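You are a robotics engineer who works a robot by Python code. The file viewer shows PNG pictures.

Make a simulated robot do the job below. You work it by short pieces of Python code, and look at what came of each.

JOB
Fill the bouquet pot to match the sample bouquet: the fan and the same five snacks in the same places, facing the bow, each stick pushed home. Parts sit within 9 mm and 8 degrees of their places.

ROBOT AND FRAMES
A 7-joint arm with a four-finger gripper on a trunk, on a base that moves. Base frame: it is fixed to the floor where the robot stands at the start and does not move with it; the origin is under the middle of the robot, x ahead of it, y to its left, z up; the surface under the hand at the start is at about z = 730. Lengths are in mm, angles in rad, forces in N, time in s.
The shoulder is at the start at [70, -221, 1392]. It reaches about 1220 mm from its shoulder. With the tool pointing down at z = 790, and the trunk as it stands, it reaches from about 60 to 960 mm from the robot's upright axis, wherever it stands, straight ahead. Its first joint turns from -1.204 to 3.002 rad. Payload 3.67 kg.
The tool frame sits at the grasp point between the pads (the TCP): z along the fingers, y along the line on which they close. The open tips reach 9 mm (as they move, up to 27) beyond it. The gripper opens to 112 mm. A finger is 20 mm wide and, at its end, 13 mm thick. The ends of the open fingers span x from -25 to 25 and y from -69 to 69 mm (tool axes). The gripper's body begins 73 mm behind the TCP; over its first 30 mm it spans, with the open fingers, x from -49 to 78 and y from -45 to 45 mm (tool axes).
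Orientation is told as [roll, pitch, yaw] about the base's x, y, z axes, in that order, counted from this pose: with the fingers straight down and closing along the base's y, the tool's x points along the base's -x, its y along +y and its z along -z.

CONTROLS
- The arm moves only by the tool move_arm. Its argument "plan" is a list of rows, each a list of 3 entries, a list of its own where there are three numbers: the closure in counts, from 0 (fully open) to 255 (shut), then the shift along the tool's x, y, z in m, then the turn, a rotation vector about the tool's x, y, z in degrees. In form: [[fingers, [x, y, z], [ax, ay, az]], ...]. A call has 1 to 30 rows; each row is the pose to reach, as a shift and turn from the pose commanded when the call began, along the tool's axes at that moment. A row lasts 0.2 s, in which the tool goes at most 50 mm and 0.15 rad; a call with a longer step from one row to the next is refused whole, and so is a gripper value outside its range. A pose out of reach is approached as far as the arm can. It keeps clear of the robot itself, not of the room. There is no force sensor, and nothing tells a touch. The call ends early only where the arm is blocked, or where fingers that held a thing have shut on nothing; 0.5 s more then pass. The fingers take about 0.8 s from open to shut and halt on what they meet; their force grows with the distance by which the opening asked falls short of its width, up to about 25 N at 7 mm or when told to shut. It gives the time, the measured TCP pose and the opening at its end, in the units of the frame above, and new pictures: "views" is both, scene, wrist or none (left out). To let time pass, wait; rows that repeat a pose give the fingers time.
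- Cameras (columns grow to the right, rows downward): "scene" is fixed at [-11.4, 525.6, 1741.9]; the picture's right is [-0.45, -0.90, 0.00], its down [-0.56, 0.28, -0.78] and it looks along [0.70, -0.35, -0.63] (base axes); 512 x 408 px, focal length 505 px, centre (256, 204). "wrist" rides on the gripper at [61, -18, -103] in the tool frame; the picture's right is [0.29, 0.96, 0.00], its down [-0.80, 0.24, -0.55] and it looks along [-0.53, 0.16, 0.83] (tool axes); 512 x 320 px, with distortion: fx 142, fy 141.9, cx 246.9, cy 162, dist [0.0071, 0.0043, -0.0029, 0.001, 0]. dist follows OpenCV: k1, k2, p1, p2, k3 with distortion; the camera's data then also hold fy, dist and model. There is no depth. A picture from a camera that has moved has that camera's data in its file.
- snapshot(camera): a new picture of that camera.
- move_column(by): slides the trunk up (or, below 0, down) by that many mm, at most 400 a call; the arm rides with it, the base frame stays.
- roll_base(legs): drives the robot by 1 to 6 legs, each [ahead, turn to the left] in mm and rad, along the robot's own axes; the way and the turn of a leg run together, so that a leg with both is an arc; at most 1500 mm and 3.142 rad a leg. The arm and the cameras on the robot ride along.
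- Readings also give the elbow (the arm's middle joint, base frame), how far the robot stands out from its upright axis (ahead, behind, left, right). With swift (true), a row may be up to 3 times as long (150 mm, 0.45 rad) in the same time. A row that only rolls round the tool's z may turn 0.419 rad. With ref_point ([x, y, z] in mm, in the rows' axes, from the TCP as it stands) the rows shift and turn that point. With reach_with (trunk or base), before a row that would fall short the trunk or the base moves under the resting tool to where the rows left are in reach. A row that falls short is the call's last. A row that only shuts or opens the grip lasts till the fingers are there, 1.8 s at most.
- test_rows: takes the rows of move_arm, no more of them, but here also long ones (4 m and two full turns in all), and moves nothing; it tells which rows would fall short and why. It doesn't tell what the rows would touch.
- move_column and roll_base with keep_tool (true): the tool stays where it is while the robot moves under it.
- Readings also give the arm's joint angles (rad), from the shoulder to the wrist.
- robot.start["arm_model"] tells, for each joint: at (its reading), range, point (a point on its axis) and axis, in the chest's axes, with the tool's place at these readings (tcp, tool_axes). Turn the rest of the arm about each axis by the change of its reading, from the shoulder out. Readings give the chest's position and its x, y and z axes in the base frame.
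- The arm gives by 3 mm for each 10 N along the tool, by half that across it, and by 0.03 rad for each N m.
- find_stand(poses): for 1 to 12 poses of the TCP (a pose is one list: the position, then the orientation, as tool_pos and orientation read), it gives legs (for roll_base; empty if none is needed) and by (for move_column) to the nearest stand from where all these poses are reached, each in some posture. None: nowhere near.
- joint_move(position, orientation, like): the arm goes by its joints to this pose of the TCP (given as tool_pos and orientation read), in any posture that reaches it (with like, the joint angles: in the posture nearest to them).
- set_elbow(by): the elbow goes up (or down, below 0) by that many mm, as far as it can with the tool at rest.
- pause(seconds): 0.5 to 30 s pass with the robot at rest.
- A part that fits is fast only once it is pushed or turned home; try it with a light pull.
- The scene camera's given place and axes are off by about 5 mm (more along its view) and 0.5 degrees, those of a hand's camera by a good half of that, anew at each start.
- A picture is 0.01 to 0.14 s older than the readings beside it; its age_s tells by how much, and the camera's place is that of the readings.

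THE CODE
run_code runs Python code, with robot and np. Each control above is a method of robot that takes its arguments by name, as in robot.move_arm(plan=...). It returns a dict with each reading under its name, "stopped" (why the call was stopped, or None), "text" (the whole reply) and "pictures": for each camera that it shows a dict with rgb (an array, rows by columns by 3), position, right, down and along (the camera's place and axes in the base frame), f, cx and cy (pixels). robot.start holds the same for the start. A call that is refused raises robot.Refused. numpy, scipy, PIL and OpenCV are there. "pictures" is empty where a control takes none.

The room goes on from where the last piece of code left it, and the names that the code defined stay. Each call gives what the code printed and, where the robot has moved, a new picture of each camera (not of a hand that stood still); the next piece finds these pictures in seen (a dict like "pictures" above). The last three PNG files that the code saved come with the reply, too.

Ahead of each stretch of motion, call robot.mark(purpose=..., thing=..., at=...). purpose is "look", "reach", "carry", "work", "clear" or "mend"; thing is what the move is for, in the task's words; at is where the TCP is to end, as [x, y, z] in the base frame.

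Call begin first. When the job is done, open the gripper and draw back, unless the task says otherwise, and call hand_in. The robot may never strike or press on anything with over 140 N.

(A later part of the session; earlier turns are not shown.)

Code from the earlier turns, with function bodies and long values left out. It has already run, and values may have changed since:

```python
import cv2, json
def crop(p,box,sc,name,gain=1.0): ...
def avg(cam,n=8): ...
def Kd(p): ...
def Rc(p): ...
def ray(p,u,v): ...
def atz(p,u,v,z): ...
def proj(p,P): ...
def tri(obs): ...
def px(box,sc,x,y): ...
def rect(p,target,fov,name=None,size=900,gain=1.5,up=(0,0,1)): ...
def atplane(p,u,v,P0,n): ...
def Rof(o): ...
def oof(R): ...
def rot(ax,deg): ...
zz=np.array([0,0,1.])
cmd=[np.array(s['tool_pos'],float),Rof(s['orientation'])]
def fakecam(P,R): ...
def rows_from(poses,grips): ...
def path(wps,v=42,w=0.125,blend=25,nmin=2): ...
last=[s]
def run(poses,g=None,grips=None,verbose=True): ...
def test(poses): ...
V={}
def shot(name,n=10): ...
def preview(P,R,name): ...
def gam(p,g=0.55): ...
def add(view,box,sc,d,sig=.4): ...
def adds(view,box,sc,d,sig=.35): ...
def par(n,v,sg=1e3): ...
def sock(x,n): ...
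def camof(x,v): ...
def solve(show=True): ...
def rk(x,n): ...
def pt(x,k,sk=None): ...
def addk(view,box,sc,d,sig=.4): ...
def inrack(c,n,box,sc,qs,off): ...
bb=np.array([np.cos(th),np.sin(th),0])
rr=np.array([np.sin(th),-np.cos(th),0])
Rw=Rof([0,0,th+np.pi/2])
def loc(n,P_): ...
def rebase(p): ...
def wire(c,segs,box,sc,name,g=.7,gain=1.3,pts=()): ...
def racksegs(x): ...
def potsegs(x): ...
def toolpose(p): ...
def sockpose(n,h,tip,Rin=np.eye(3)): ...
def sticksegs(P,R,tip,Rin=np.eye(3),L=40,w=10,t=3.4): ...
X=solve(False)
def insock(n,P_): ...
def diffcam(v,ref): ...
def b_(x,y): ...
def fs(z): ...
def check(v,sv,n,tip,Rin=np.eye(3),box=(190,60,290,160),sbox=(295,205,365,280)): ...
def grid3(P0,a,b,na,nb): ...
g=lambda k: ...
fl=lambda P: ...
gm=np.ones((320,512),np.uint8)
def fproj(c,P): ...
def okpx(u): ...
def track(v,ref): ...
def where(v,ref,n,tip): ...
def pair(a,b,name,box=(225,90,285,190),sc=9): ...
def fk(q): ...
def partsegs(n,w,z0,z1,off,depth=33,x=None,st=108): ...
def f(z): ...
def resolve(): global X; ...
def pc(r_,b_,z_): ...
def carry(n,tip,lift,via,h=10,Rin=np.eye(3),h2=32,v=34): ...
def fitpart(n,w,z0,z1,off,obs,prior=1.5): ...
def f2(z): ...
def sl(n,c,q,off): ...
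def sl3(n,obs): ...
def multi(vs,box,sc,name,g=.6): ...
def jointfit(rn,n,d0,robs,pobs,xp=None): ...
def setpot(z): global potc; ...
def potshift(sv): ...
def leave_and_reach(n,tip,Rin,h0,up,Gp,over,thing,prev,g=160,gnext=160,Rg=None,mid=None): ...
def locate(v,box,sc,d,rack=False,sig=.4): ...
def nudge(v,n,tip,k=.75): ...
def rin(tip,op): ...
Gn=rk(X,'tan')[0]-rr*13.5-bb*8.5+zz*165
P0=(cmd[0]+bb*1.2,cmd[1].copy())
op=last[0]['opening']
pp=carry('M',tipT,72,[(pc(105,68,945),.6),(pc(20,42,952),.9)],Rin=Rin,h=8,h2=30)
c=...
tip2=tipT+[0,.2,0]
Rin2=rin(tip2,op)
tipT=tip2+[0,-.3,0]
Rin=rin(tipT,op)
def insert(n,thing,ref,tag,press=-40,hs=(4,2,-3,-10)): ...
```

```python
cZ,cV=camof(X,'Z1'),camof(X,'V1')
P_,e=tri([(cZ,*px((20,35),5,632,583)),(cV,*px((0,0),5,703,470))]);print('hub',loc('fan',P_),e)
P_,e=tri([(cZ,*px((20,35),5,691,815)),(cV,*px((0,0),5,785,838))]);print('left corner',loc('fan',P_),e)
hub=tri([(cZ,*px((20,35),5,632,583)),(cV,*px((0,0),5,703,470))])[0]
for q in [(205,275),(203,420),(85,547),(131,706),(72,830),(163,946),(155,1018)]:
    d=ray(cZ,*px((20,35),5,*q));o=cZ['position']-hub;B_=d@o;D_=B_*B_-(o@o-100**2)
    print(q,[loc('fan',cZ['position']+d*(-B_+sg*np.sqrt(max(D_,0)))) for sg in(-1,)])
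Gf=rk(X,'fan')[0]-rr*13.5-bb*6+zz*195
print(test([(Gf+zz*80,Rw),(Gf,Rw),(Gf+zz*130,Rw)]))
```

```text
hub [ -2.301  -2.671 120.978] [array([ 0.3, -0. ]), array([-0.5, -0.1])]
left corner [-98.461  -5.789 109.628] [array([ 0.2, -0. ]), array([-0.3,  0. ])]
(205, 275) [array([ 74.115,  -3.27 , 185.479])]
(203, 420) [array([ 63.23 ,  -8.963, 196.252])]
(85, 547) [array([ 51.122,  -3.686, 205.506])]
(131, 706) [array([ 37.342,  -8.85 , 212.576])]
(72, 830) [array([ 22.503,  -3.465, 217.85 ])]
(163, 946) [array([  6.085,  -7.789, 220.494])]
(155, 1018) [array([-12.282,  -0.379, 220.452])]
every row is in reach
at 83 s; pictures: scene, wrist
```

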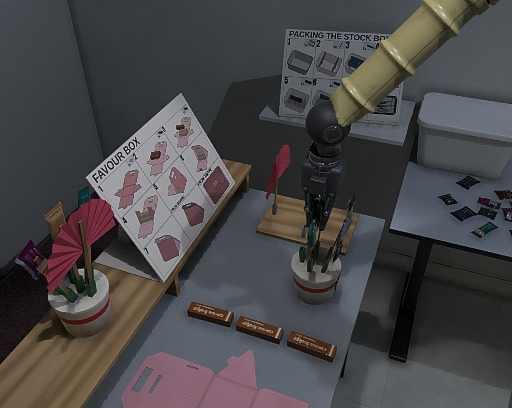

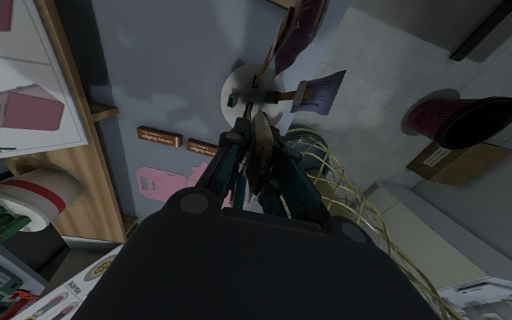

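```python
Gf=rk(X,'fan')[0]-rr*15-bb*3.5+zz*194
leave_and_reach('M',tipT,Rin,-36,90,Gf,84,'fan','tan snack',mid=[(pc(90,70,1135),Rw)])
shot('f1');V['Sf1']=avg('scene',12);c=camof(X,'f1');print(loc('fan',c['P']))
wire(c,racksegs(X),(150,0,370,220),5,'a.png')
wire(camof(X,'Sf1'),potsegs(X)[::2]+partsegs('L',36,117,205,-7,depth=34.5,st=165)+partsegs('R',36.5,117,194,-8,depth=34.5,st=165)+partsegs('M',44,117,207,-7.5,depth=34.5,st=165),(250,120,370,290),6.5,'c.png')
```

```text
t 83.8 stopped None pos [695.0, 37.6, 1041.9] err(tool) [-0.724 -1.153  1.179] rot(tool,deg) [ 0.172 -0.002 -0.136] open 41.5 q [2.059, 0.12, 0.66, 1.782, -1.086, -0.719, -1.131]
t 87.6 stopped None pos [996.0, -13.4, 985.6] err(tool) [ 1.099 -2.363 -0.229] rot(tool,deg) [ 0.     0.115 -0.111] open 41.5 q [1.614, 0.007, 0.766, 0.684, -0.871, -1.134, -1.815]
[-13.615  -0.46  194.298]
at 88 s; pictures: scene, wrist, a.png, c.png
```

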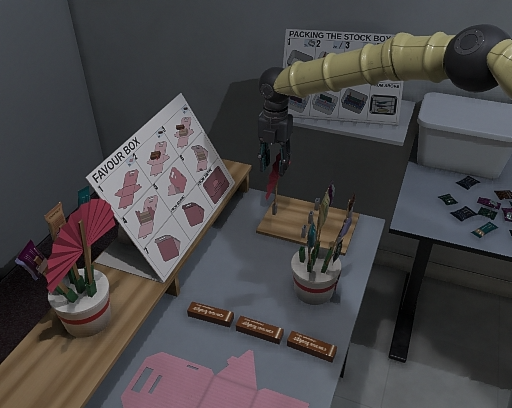

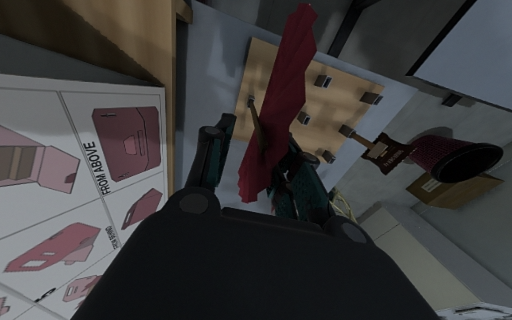

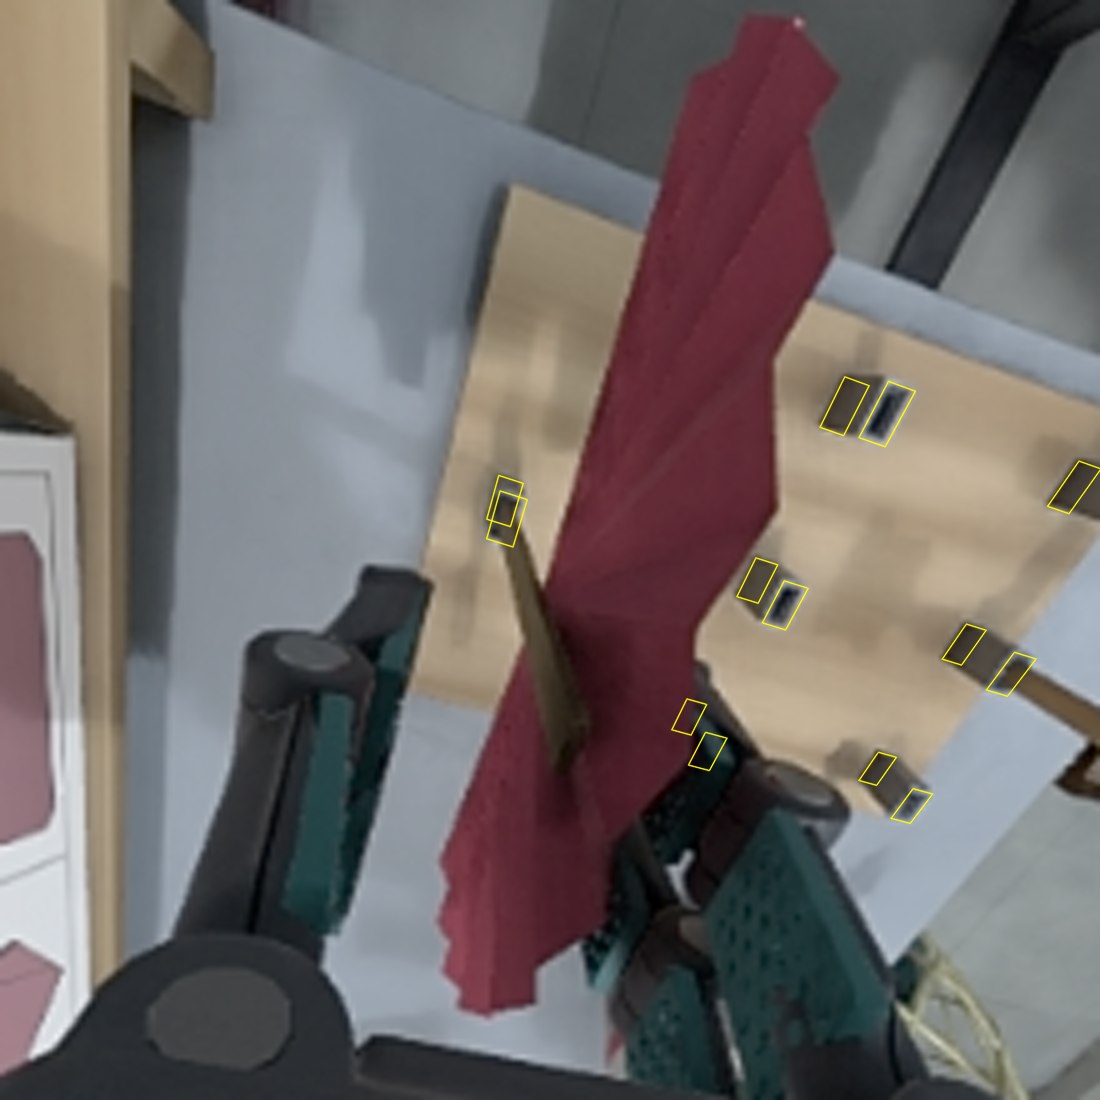

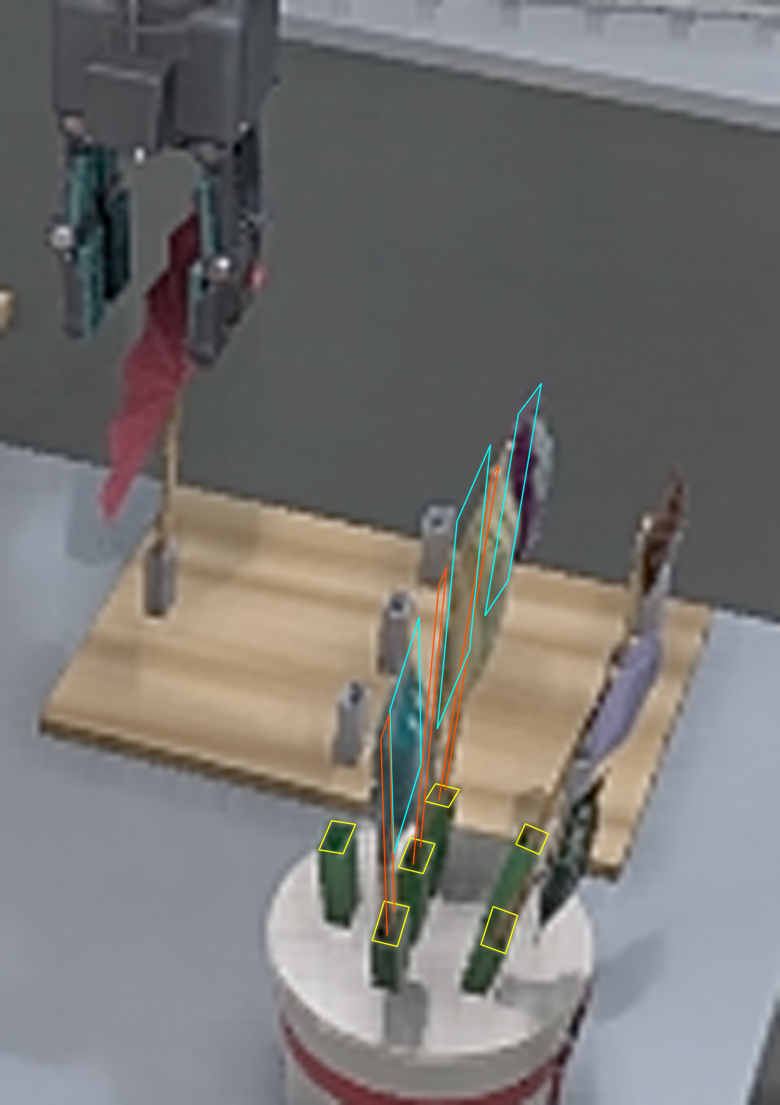

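```python
c=camof(X,'f1');kz=X['kz']
print('stick top',loc('fan',atz(c,*px((150,0),5,570,748),kz+200)))
print('stick at hub',loc('fan',atz(c,*px((150,0),5,535,620),kz+121)))
for q in [(833,250),(775,360),(778,508),(693,632),(690,745)]:
    d=ray(c,*px((150,0),5,*q));o=c['position']-(rk(X,'fan')[0]+zz*123-bb*6);B_=d@o;D_=B_*B_-(o@o-100**2);print(q,loc('fan',c['position']+d*(-B_-np.sqrt(max(D_,0)))))
multi(['S','SZ1','Sf1'],(258,140,300,225),11,'a.png',g=.7)
```

```text
stick top [  0.57   -6.517 200.   ]
stick at hub [ -5.06   -7.235 121.   ]
(833, 250) [ 67.499 -14.149 196.319]
(775, 360) [ 55.67   -9.878 205.971]
(778, 508) [ 42.614 -14.971 213.013]
(693, 632) [ 28.172  -9.772 218.871]
(690, 745) [ 15.466 -14.781 221.404]
at 88 s; pictures: a.png
```

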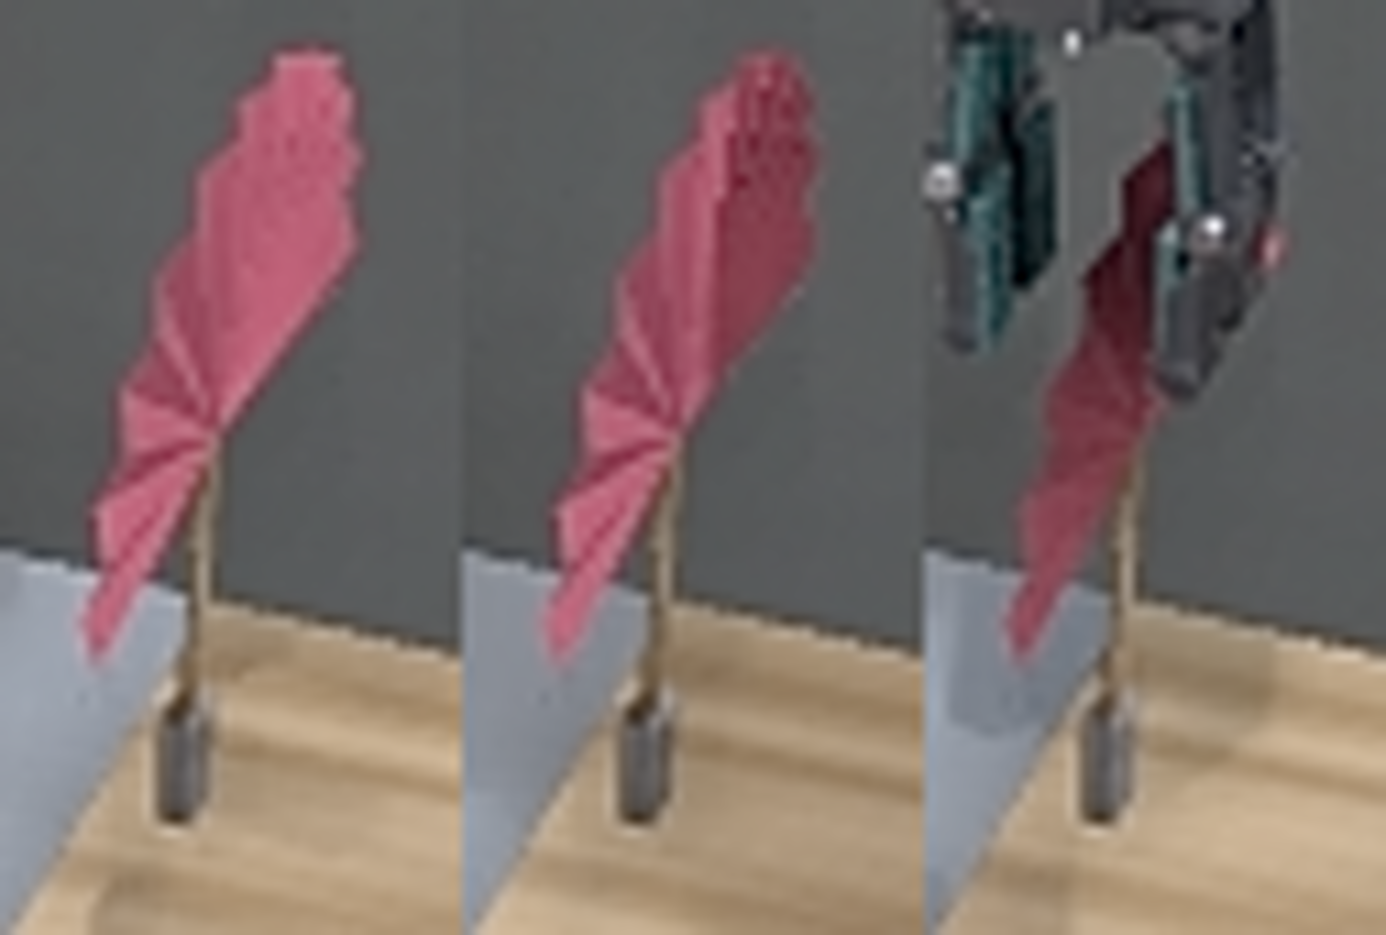

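```python
robot.mark(purpose='reach',thing='fan',at=Gf.tolist())
P0=(cmd[0]-bb*2.3,cmd[1].copy());run([P0,P0],grips=[185,255])
shot('f2');c=camof(X,'f2');print(loc('fan',c['P']))
tipT=c['R'].T@(rk(X,'fan')[0]-c['P']);print(tipT);op=last[0]['opening']
wire(c,racksegs(X),(150,0,370,220),5,'a.png')
```

```text
t 88.2 stopped None pos [992.9, -14.5, 985.2] err(tool) [-0.174 -1.629  0.171] rot(tool,deg) [ 0.     0.115 -0.168] open 8.4 q [1.623, 0.016, 0.763, 0.709, -0.873, -1.124, -1.806]
[-15.12   -3.984 194.225]
[ 14.813  -3.861 194.251]
at 88 s; pictures: scene, wrist, a.png
```

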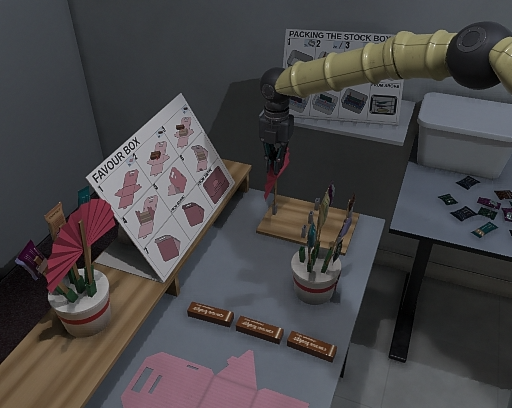

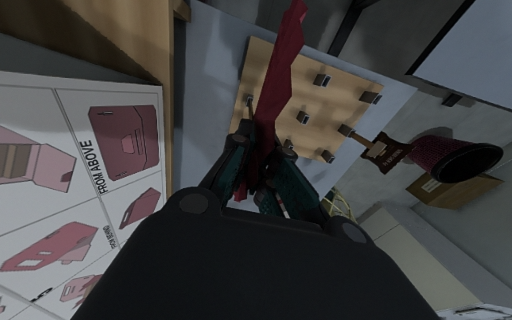

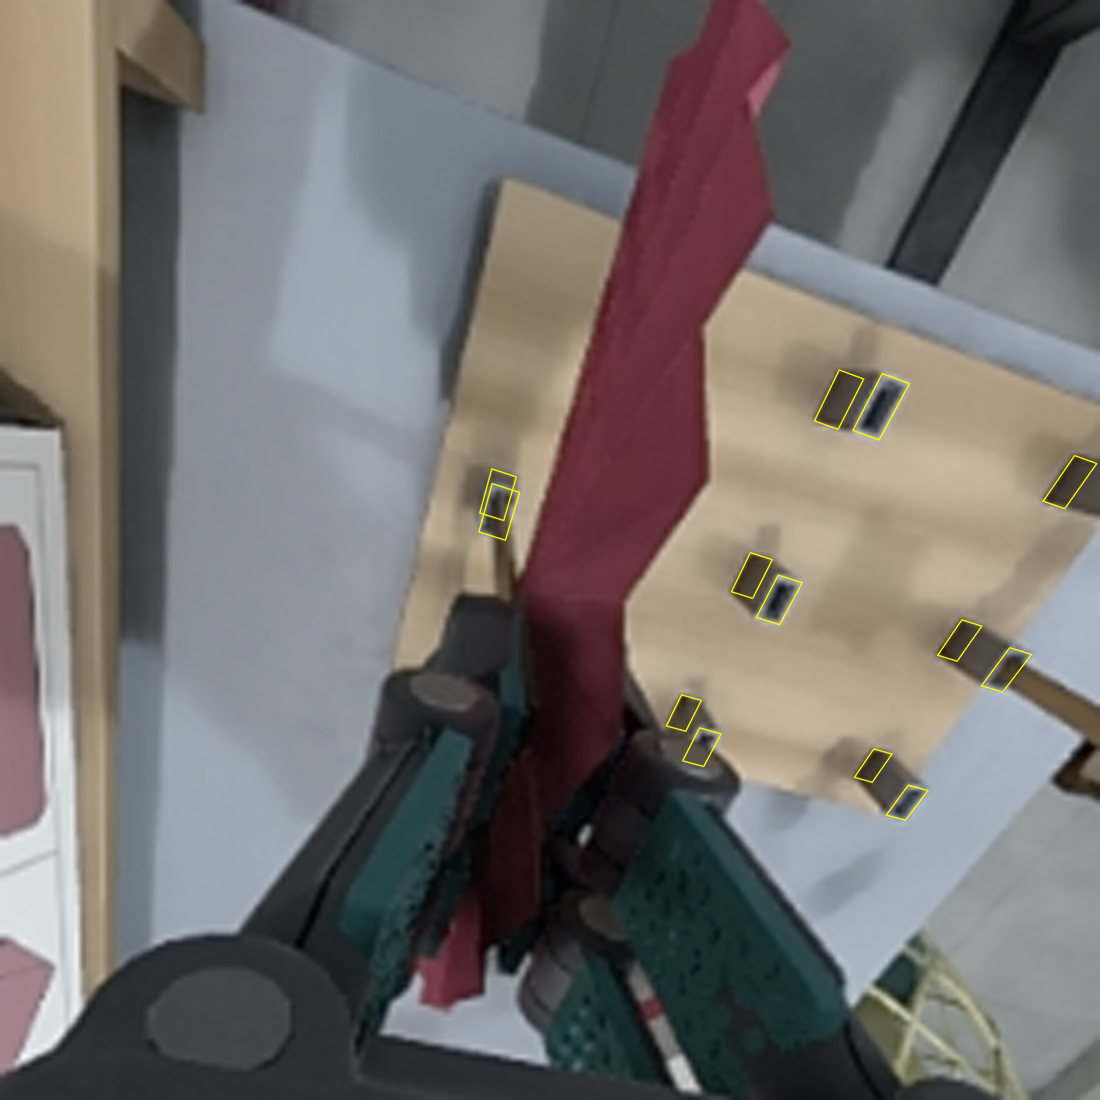

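```python
c=camof(X,'f2');tipT[1]=-3.2;Rin=rot([1,0,0],1e-3);cmd[0]=c['P'].copy()
robot.mark(purpose='carry',thing='fan',at=sockpose('fan',-34.5,tipT,Rin)[0].tolist())
pp=carry('fan',tipT,62,[(pc(130,120,925),.5),(pc(35,65,948),.9)],Rin=Rin,h=10,h2=30,v=30);print(test(pp));run(pp+[pp[-1]])
shot('g1',16);V['Sg1']=avg('scene',16)
c=check('g1','Sg1','fan',tipT,Rin,box=(200,55,300,155),sbox=(275,205,345,285))
```

```text
every row is in reach
t 91.7 stopped None pos [735.4, 76.9, 1116.9] err(tool) [-0.189  0.602 -0.782] rot(tool,deg) [ 0.17  -0.031  0.264] open 8.4 q [2.061, 0.077, 0.77, 1.583, -0.902, -1.019, -1.278]
tip in socket [-0.322 -0.684 10.574]
at 92 s; pictures: scene, wrist, a.png, b.png, c.png
```

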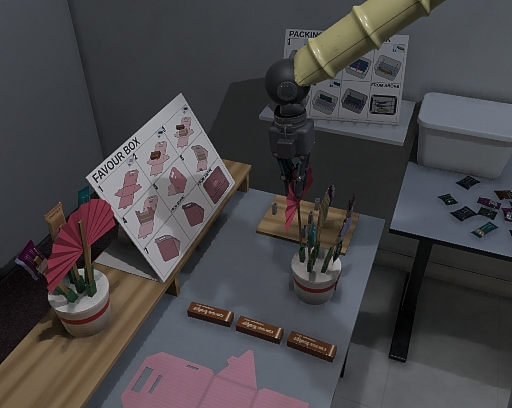

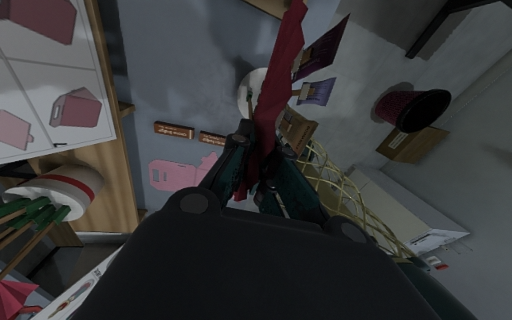

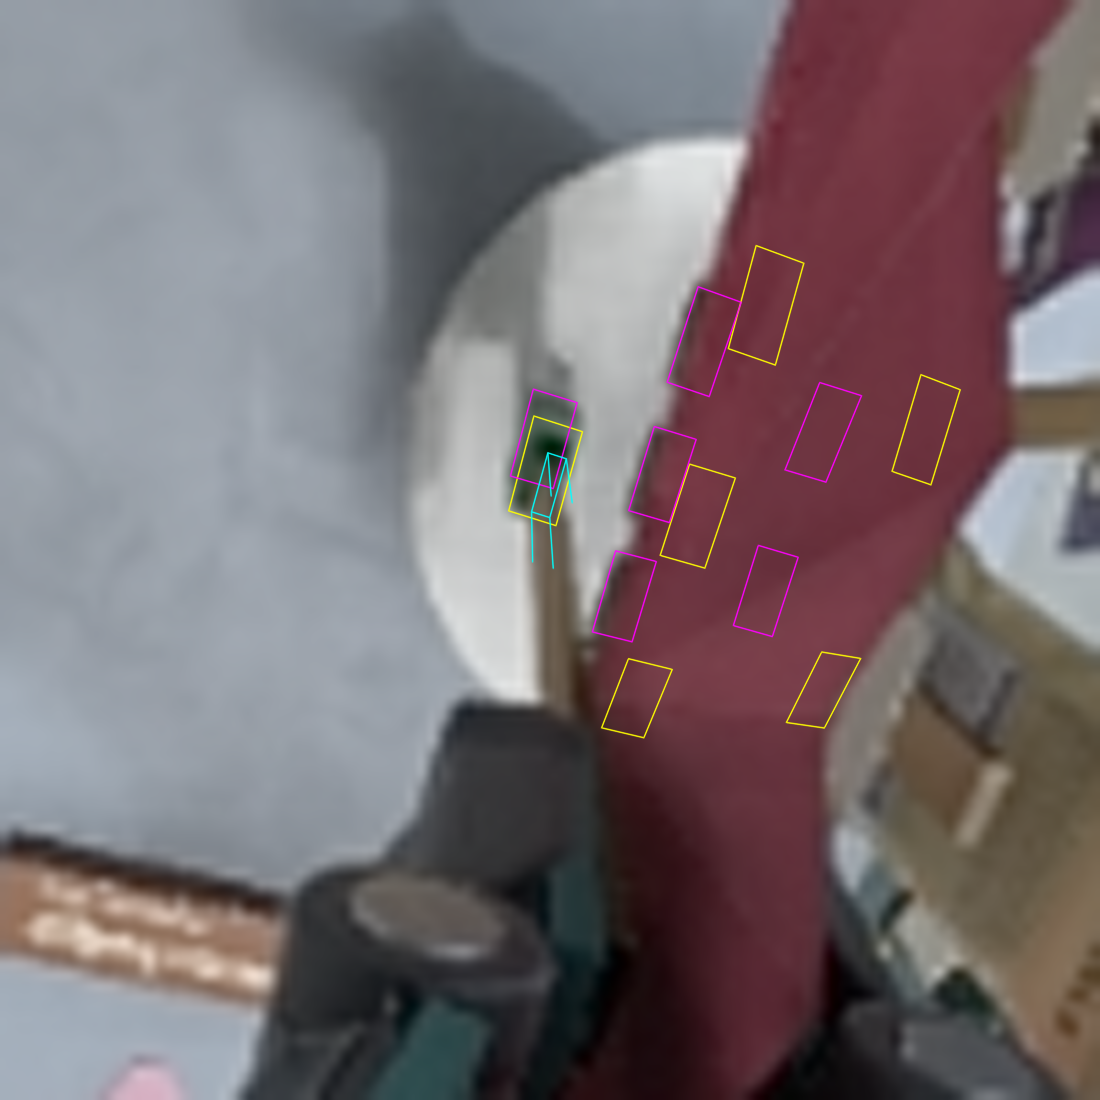

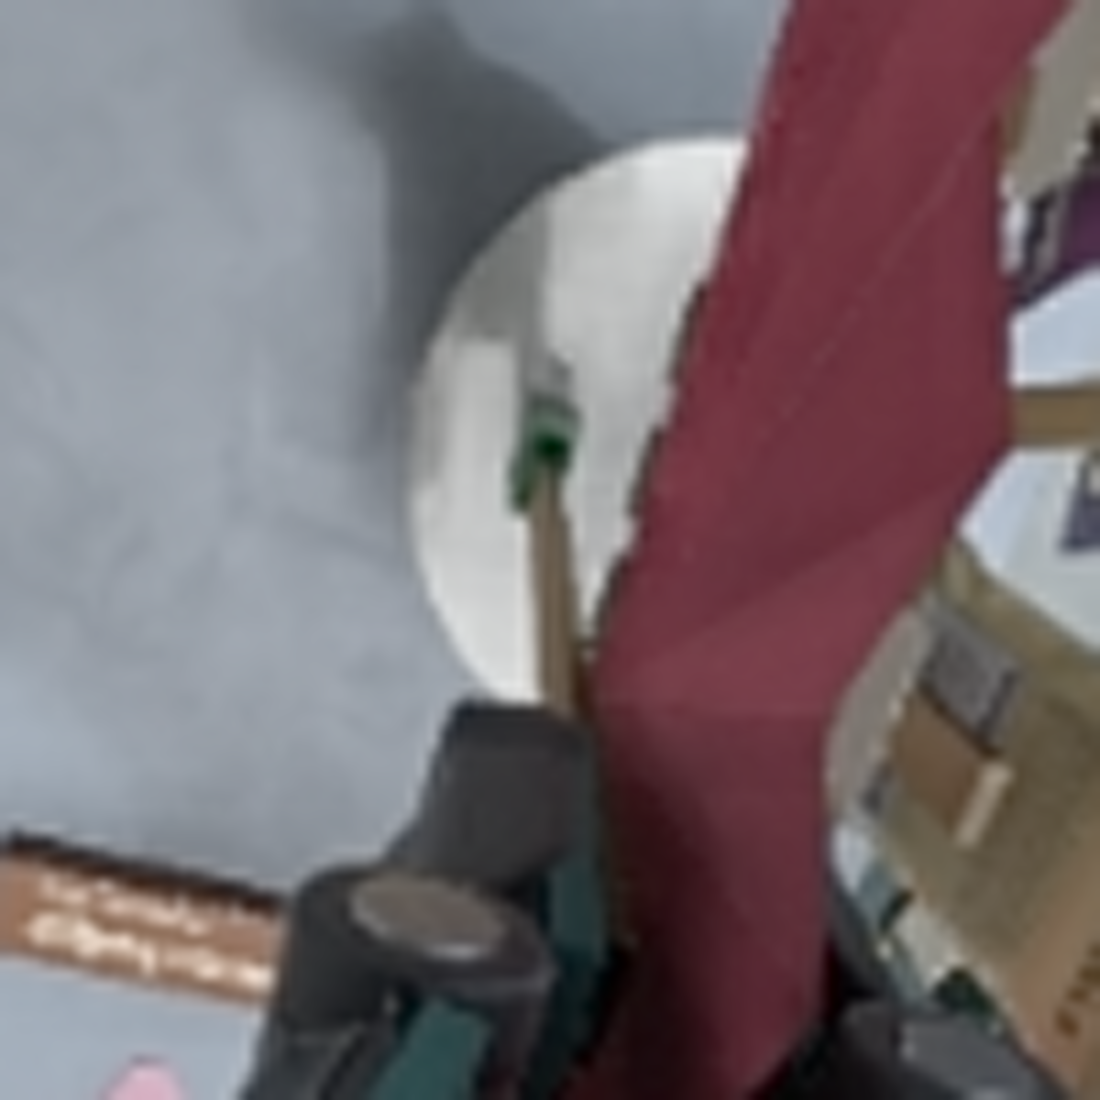

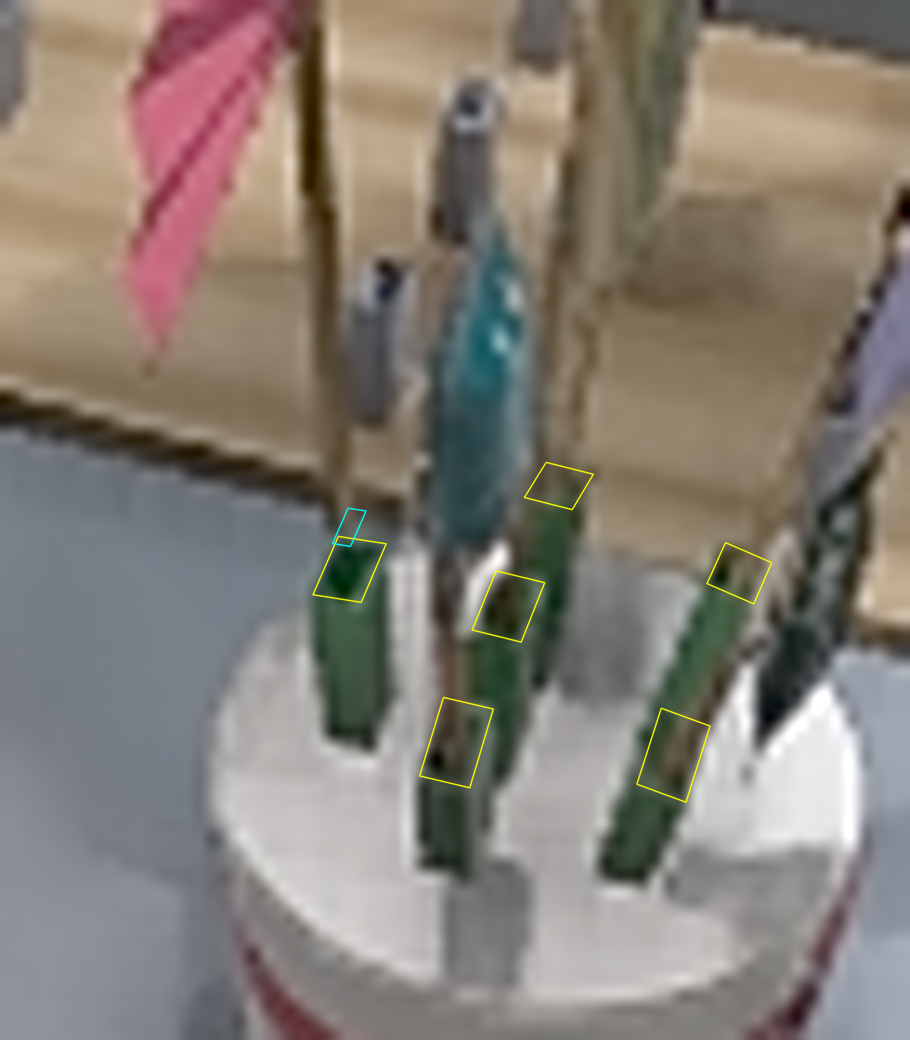

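```python
cv2.fillPoly(gm,[np.array([(285,0),(360,0),(345,110),(325,170),(248,130),(262,70)])],0)
c=camof(X,'g1');tip2=tipT+[-.5,-.8,0]
print(insock('fan',c['P']+c['R']@tip2))
wire(c,potsegs(X)+sticksegs(c['P'],c['R'],tip2,Rin,L=115,t=3),(235,85,265,120),30,'a.png',gain=1.5)
crop(gam(c,.7),(235,85,265,120),30,'b.png',1.5)
```

```text
[-0.819  0.118 10.577]
at 92 s; pictures: a.png, b.png
```

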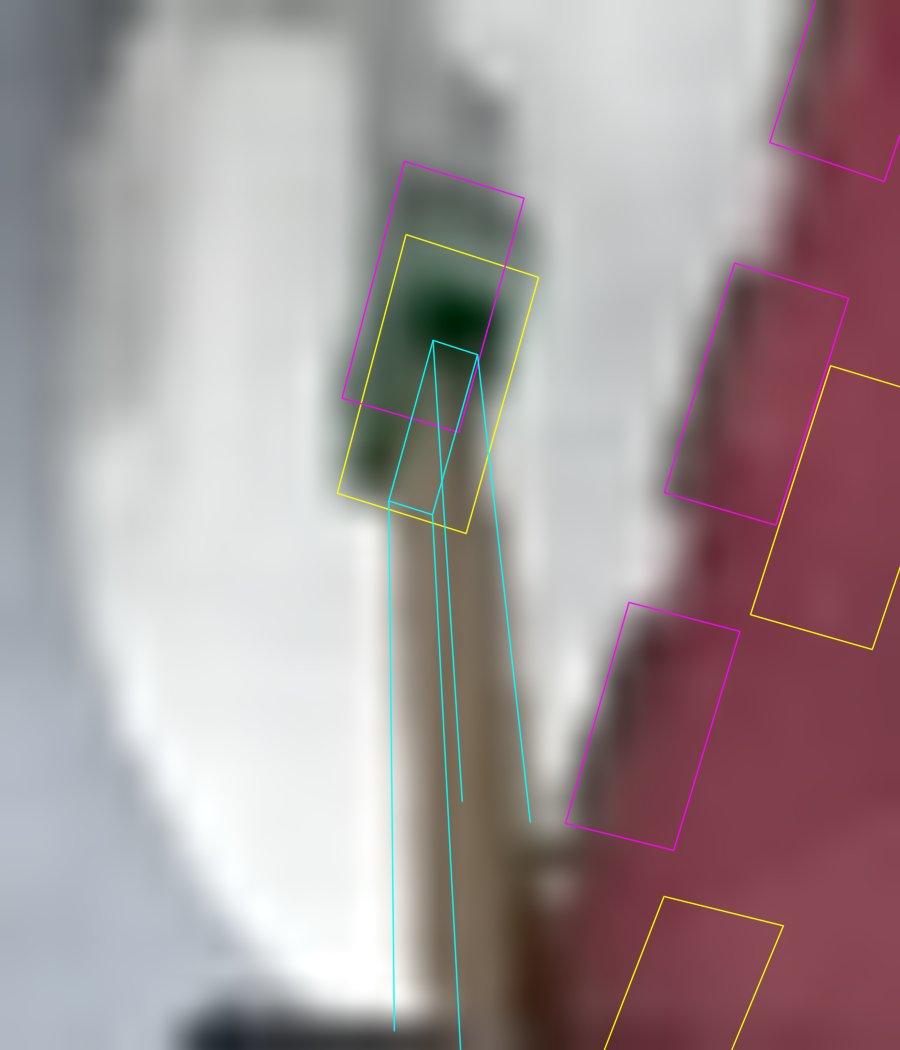

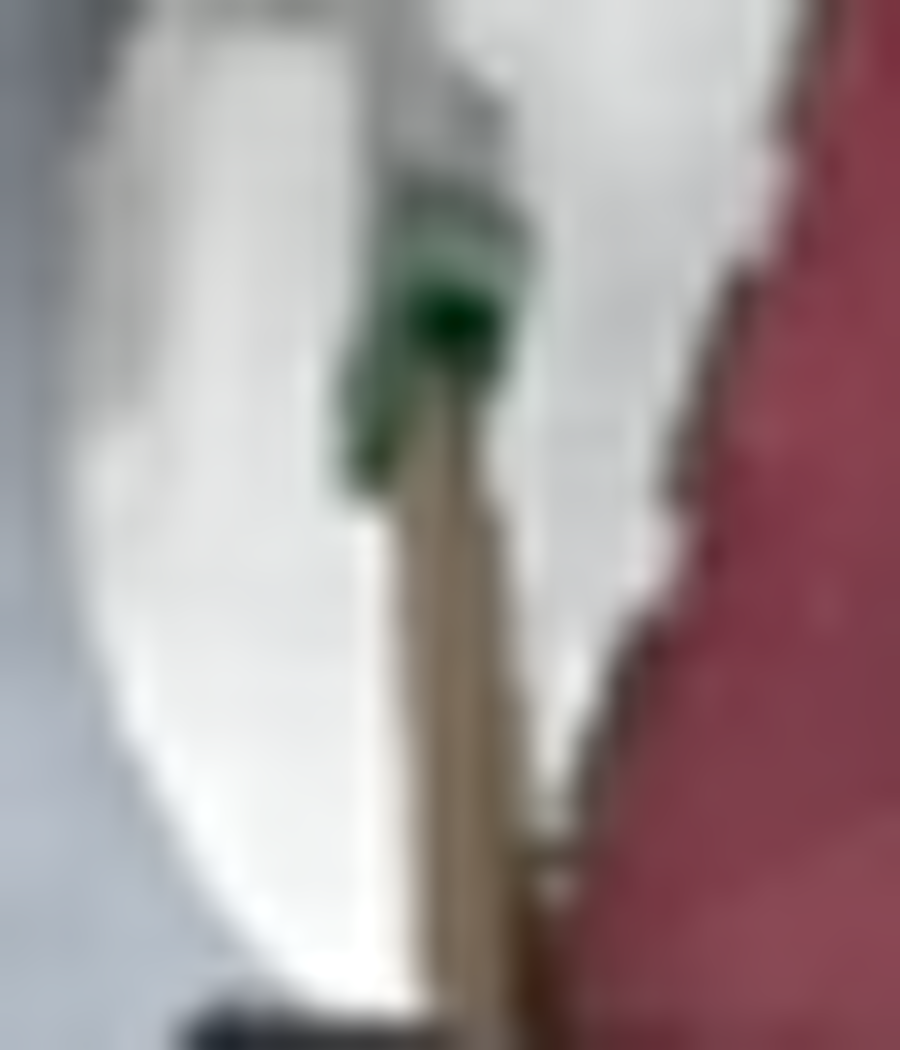

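```python
tipT=tip2+[-.2,0,0];Rin=rot([1,0,0],.3);cmd[0]=camof(X,'g1')['P'].copy()
run([sockpose('fan',h,tipT,Rin) for h in (7,3,3)])
shot('g2',6);c=where('g2','g1','fan',tipT);e=insock('fan',c['P']+c['R']@tipT)
if abs(e[:2]).max()<2.5:
    nudge('g2','fan',tipT);insert('fan','fan','g2','g3',hs=(1,-4,-10))
```

```text
t 92.4 stopped None pos [737.4, 74.9, 1108.6] err(tool) [ 1.939 -0.221  0.47 ] rot(tool,deg) [0.067 0.046 0.1  ] open 8.4 q [2.051, 0.07, 0.763, 1.574, -0.904, -1.019, -1.281]
g2 seen [1.583 0.007 2.746] read [2.089 0.365 2.822] asked [0. 0. 3.]
t 93.3 stopped None pos [735.3, 76.3, 1095.8] err(tool) [-0.524 -1.164  0.242] rot(tool,deg) [-0.047  0.045  0.1  ] open 8.4 q [2.039, 0.063, 0.752, 1.576, -0.911, -1.002, -1.274]
g3a seen [ -0.388   0.026 -10.419] read [ -0.311   0.885 -10.654] asked [ -0.  -0. -10.]
t 94.7 stopped None pos [732.5, 74.4, 1070.9] err(tool) [-1.082 -0.729 -4.636] rot(tool,deg) [0.124 0.145 0.227] open 8.4 q [2.012, 0.059, 0.74, 1.578, -0.937, -0.974, -1.258]
g3b seen [ -0.165  -0.027 -35.134] read [ -0.521   0.678 -34.723] asked [  0.   0. -40.]
[-2.0, 0.1, 1391.8]
at 95 s; pictures: scene, wrist, a.png
```

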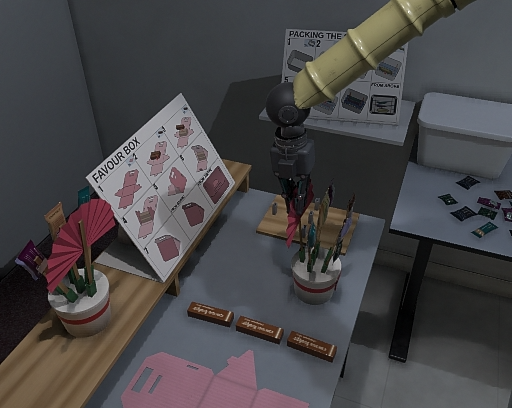

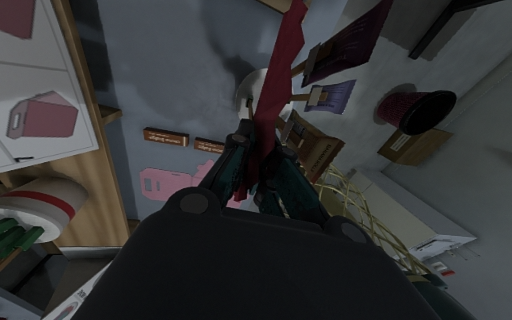

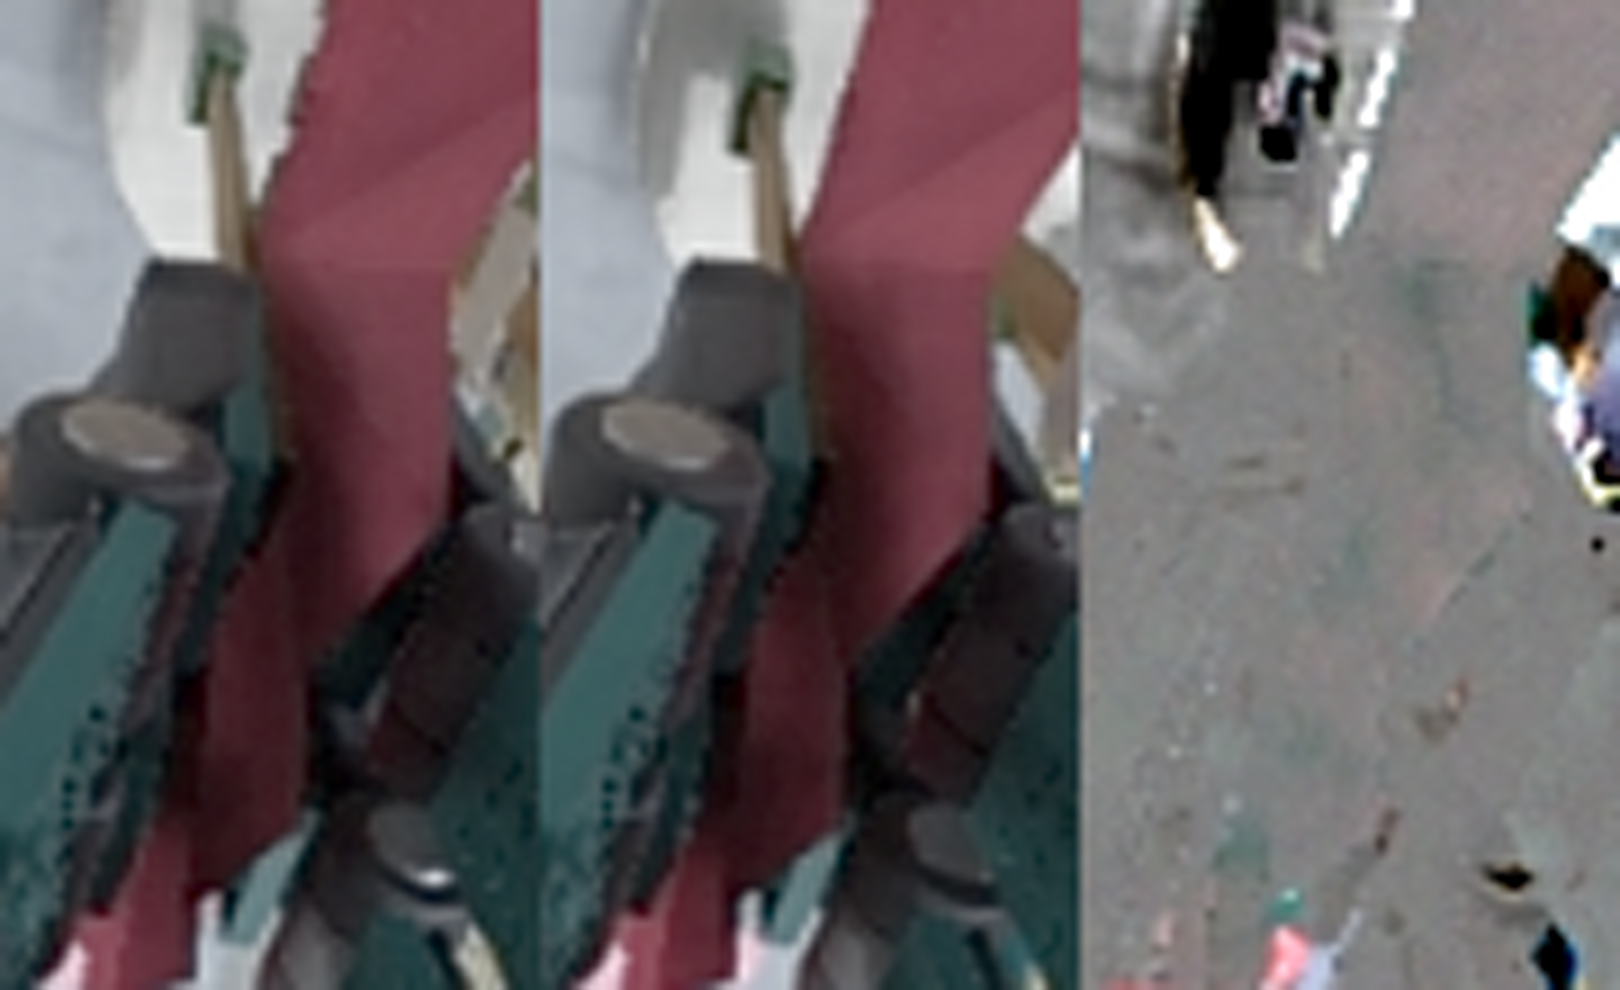

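```python
Pe=pc(-60,-135,1150);Re=rot(rr,35)@Rw
print(proj(fakecam(Pe,Re),[pc(0,50,1100),pc(100,45,990),pc(-100,45,990),pc(0,-60,850),pc(100,0,1060),pc(-100,0,1070)]))
P0=sockpose('fan',-36.2,tipT,Rin)
robot.mark(purpose='clear',thing='fan',at=Pe.tolist())
run([P0,P0],grips=[255,171]);shot('let_fan',8)
pp=path([sockpose('fan',58,tipT,Rin),(pc(-30,-30,1178),rot(rr,10)@Rw),(Pe,Re)],v=32,blend=18)
run(pp+[pp[-1]],grips=[171 if i<5 else max(0,171-45*(i-4)) for i in range(len(pp)+1)])
shot('end',20);V['Send']=avg('scene',20);c=camof(X,'end')
rect(gam(c,.75),pc(0,0,975),62,'a.png',1100,1.4)
allsegs=lambda:potsegs(X)[::2]+partsegs('L',36,117,205,-7,depth=34.5,st=165)+partsegs('R',36.5,117,194,-8,depth=34.5,st=165)+partsegs('M',44,117,207,-7.5,depth=34.5,st=165)+partsegs('FL',46.5,76.9,126,-6.4,depth=34.5)+partsegs('FR',40.3,69.5,133.5,-6.6,depth=34.5)+partsegs('fan',197,110,110,-5,depth=34.5,st=200)
wire(camof(X,'Send'),allsegs(),(270,165,370,310),8,'b.png')
```

```text
[[171.745  39.708]
 [242.444 -18.435]
 [218.808 112.138]
 [297.738  85.812]
 [237.136 -61.687]
 [205.193 124.188]]
t 95.5 stopped None pos [733.1, 74.0, 1070.2] err(tool) [-0.378 -0.991 -0.161] rot(tool,deg) [-0.047 -0.253  0.178] open 36.5 q [2.009, 0.063, 0.742, 1.576, -0.932, -0.976, -1.265]
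t 99.7 stopped None pos [558.4, -16.3, 1150.5] err(tool) [-2.7   -0.278 -0.416] rot(tool,deg) [-0.107  0.049 -0.03 ] open 111.6 q [2.253, 0.49, 0.668, 2.435, -2.44, -0.6, 0.066]
at 100 s; pictures: scene, wrist, a.png, b.png
```

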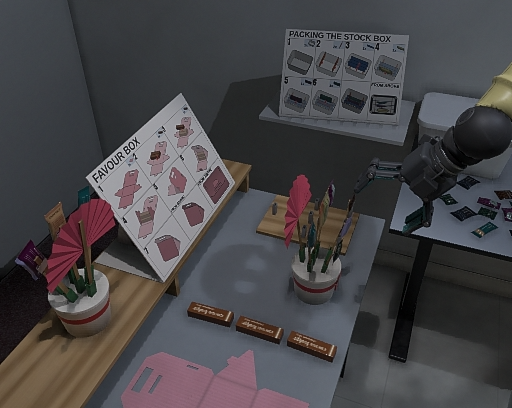

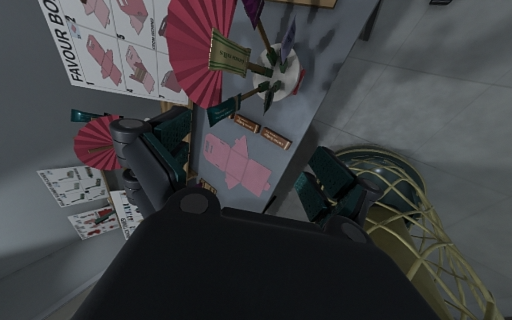

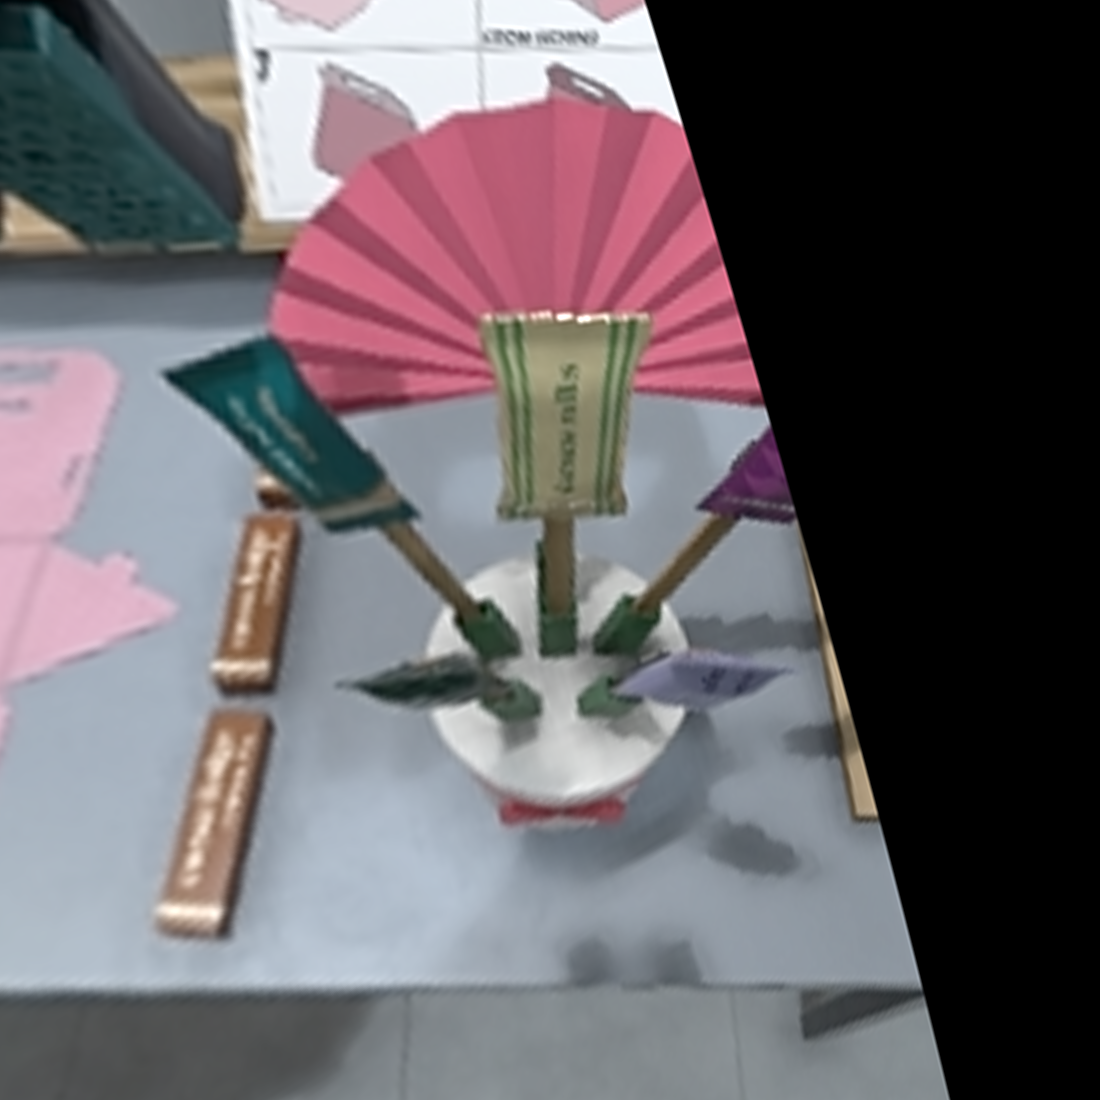

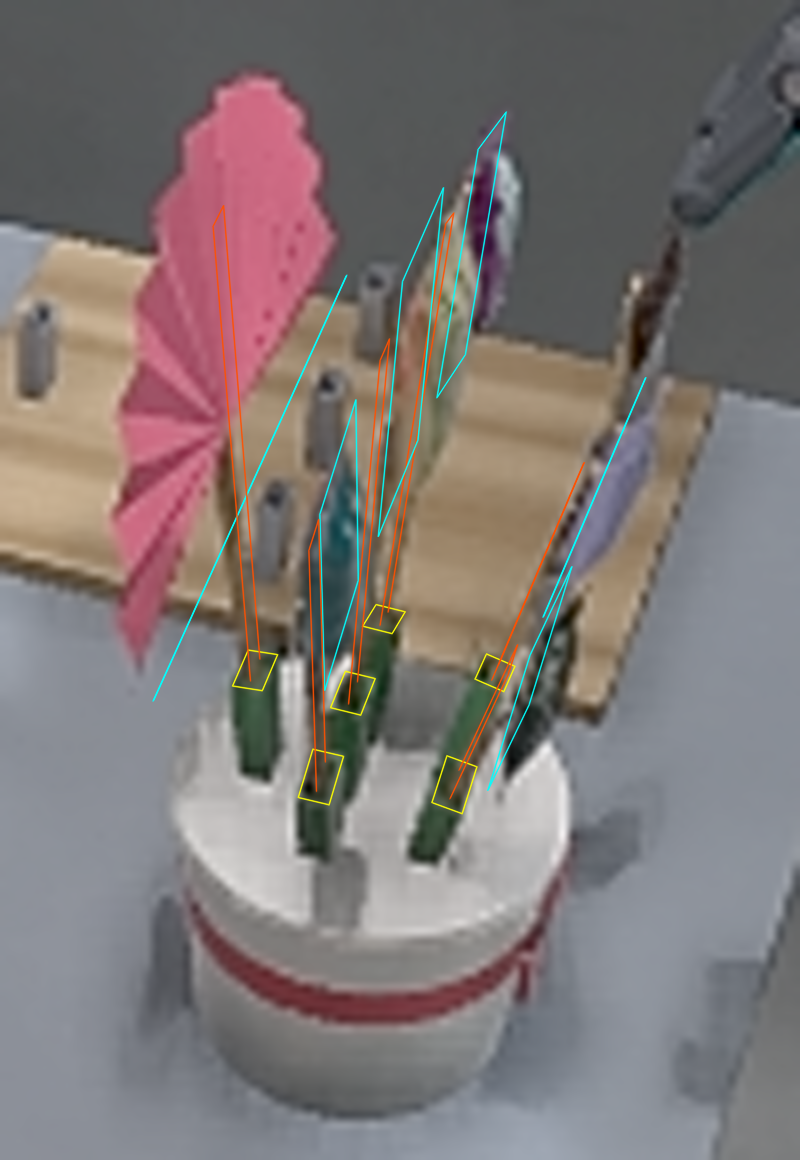

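```python
c=camof(X,'end')
wire(c,allsegs(),(160,0,310,135),8,'a.png')
c2=track('let_fan','g3b');wire(c2,allsegs(),(215,0,400,215),5,'b.png')
crop(gam(V['Send'],.7),(278,168,345,258),12,'c.png',1.3)
```

```text
at 100 s; pictures: a.png, b.png, c.png
```

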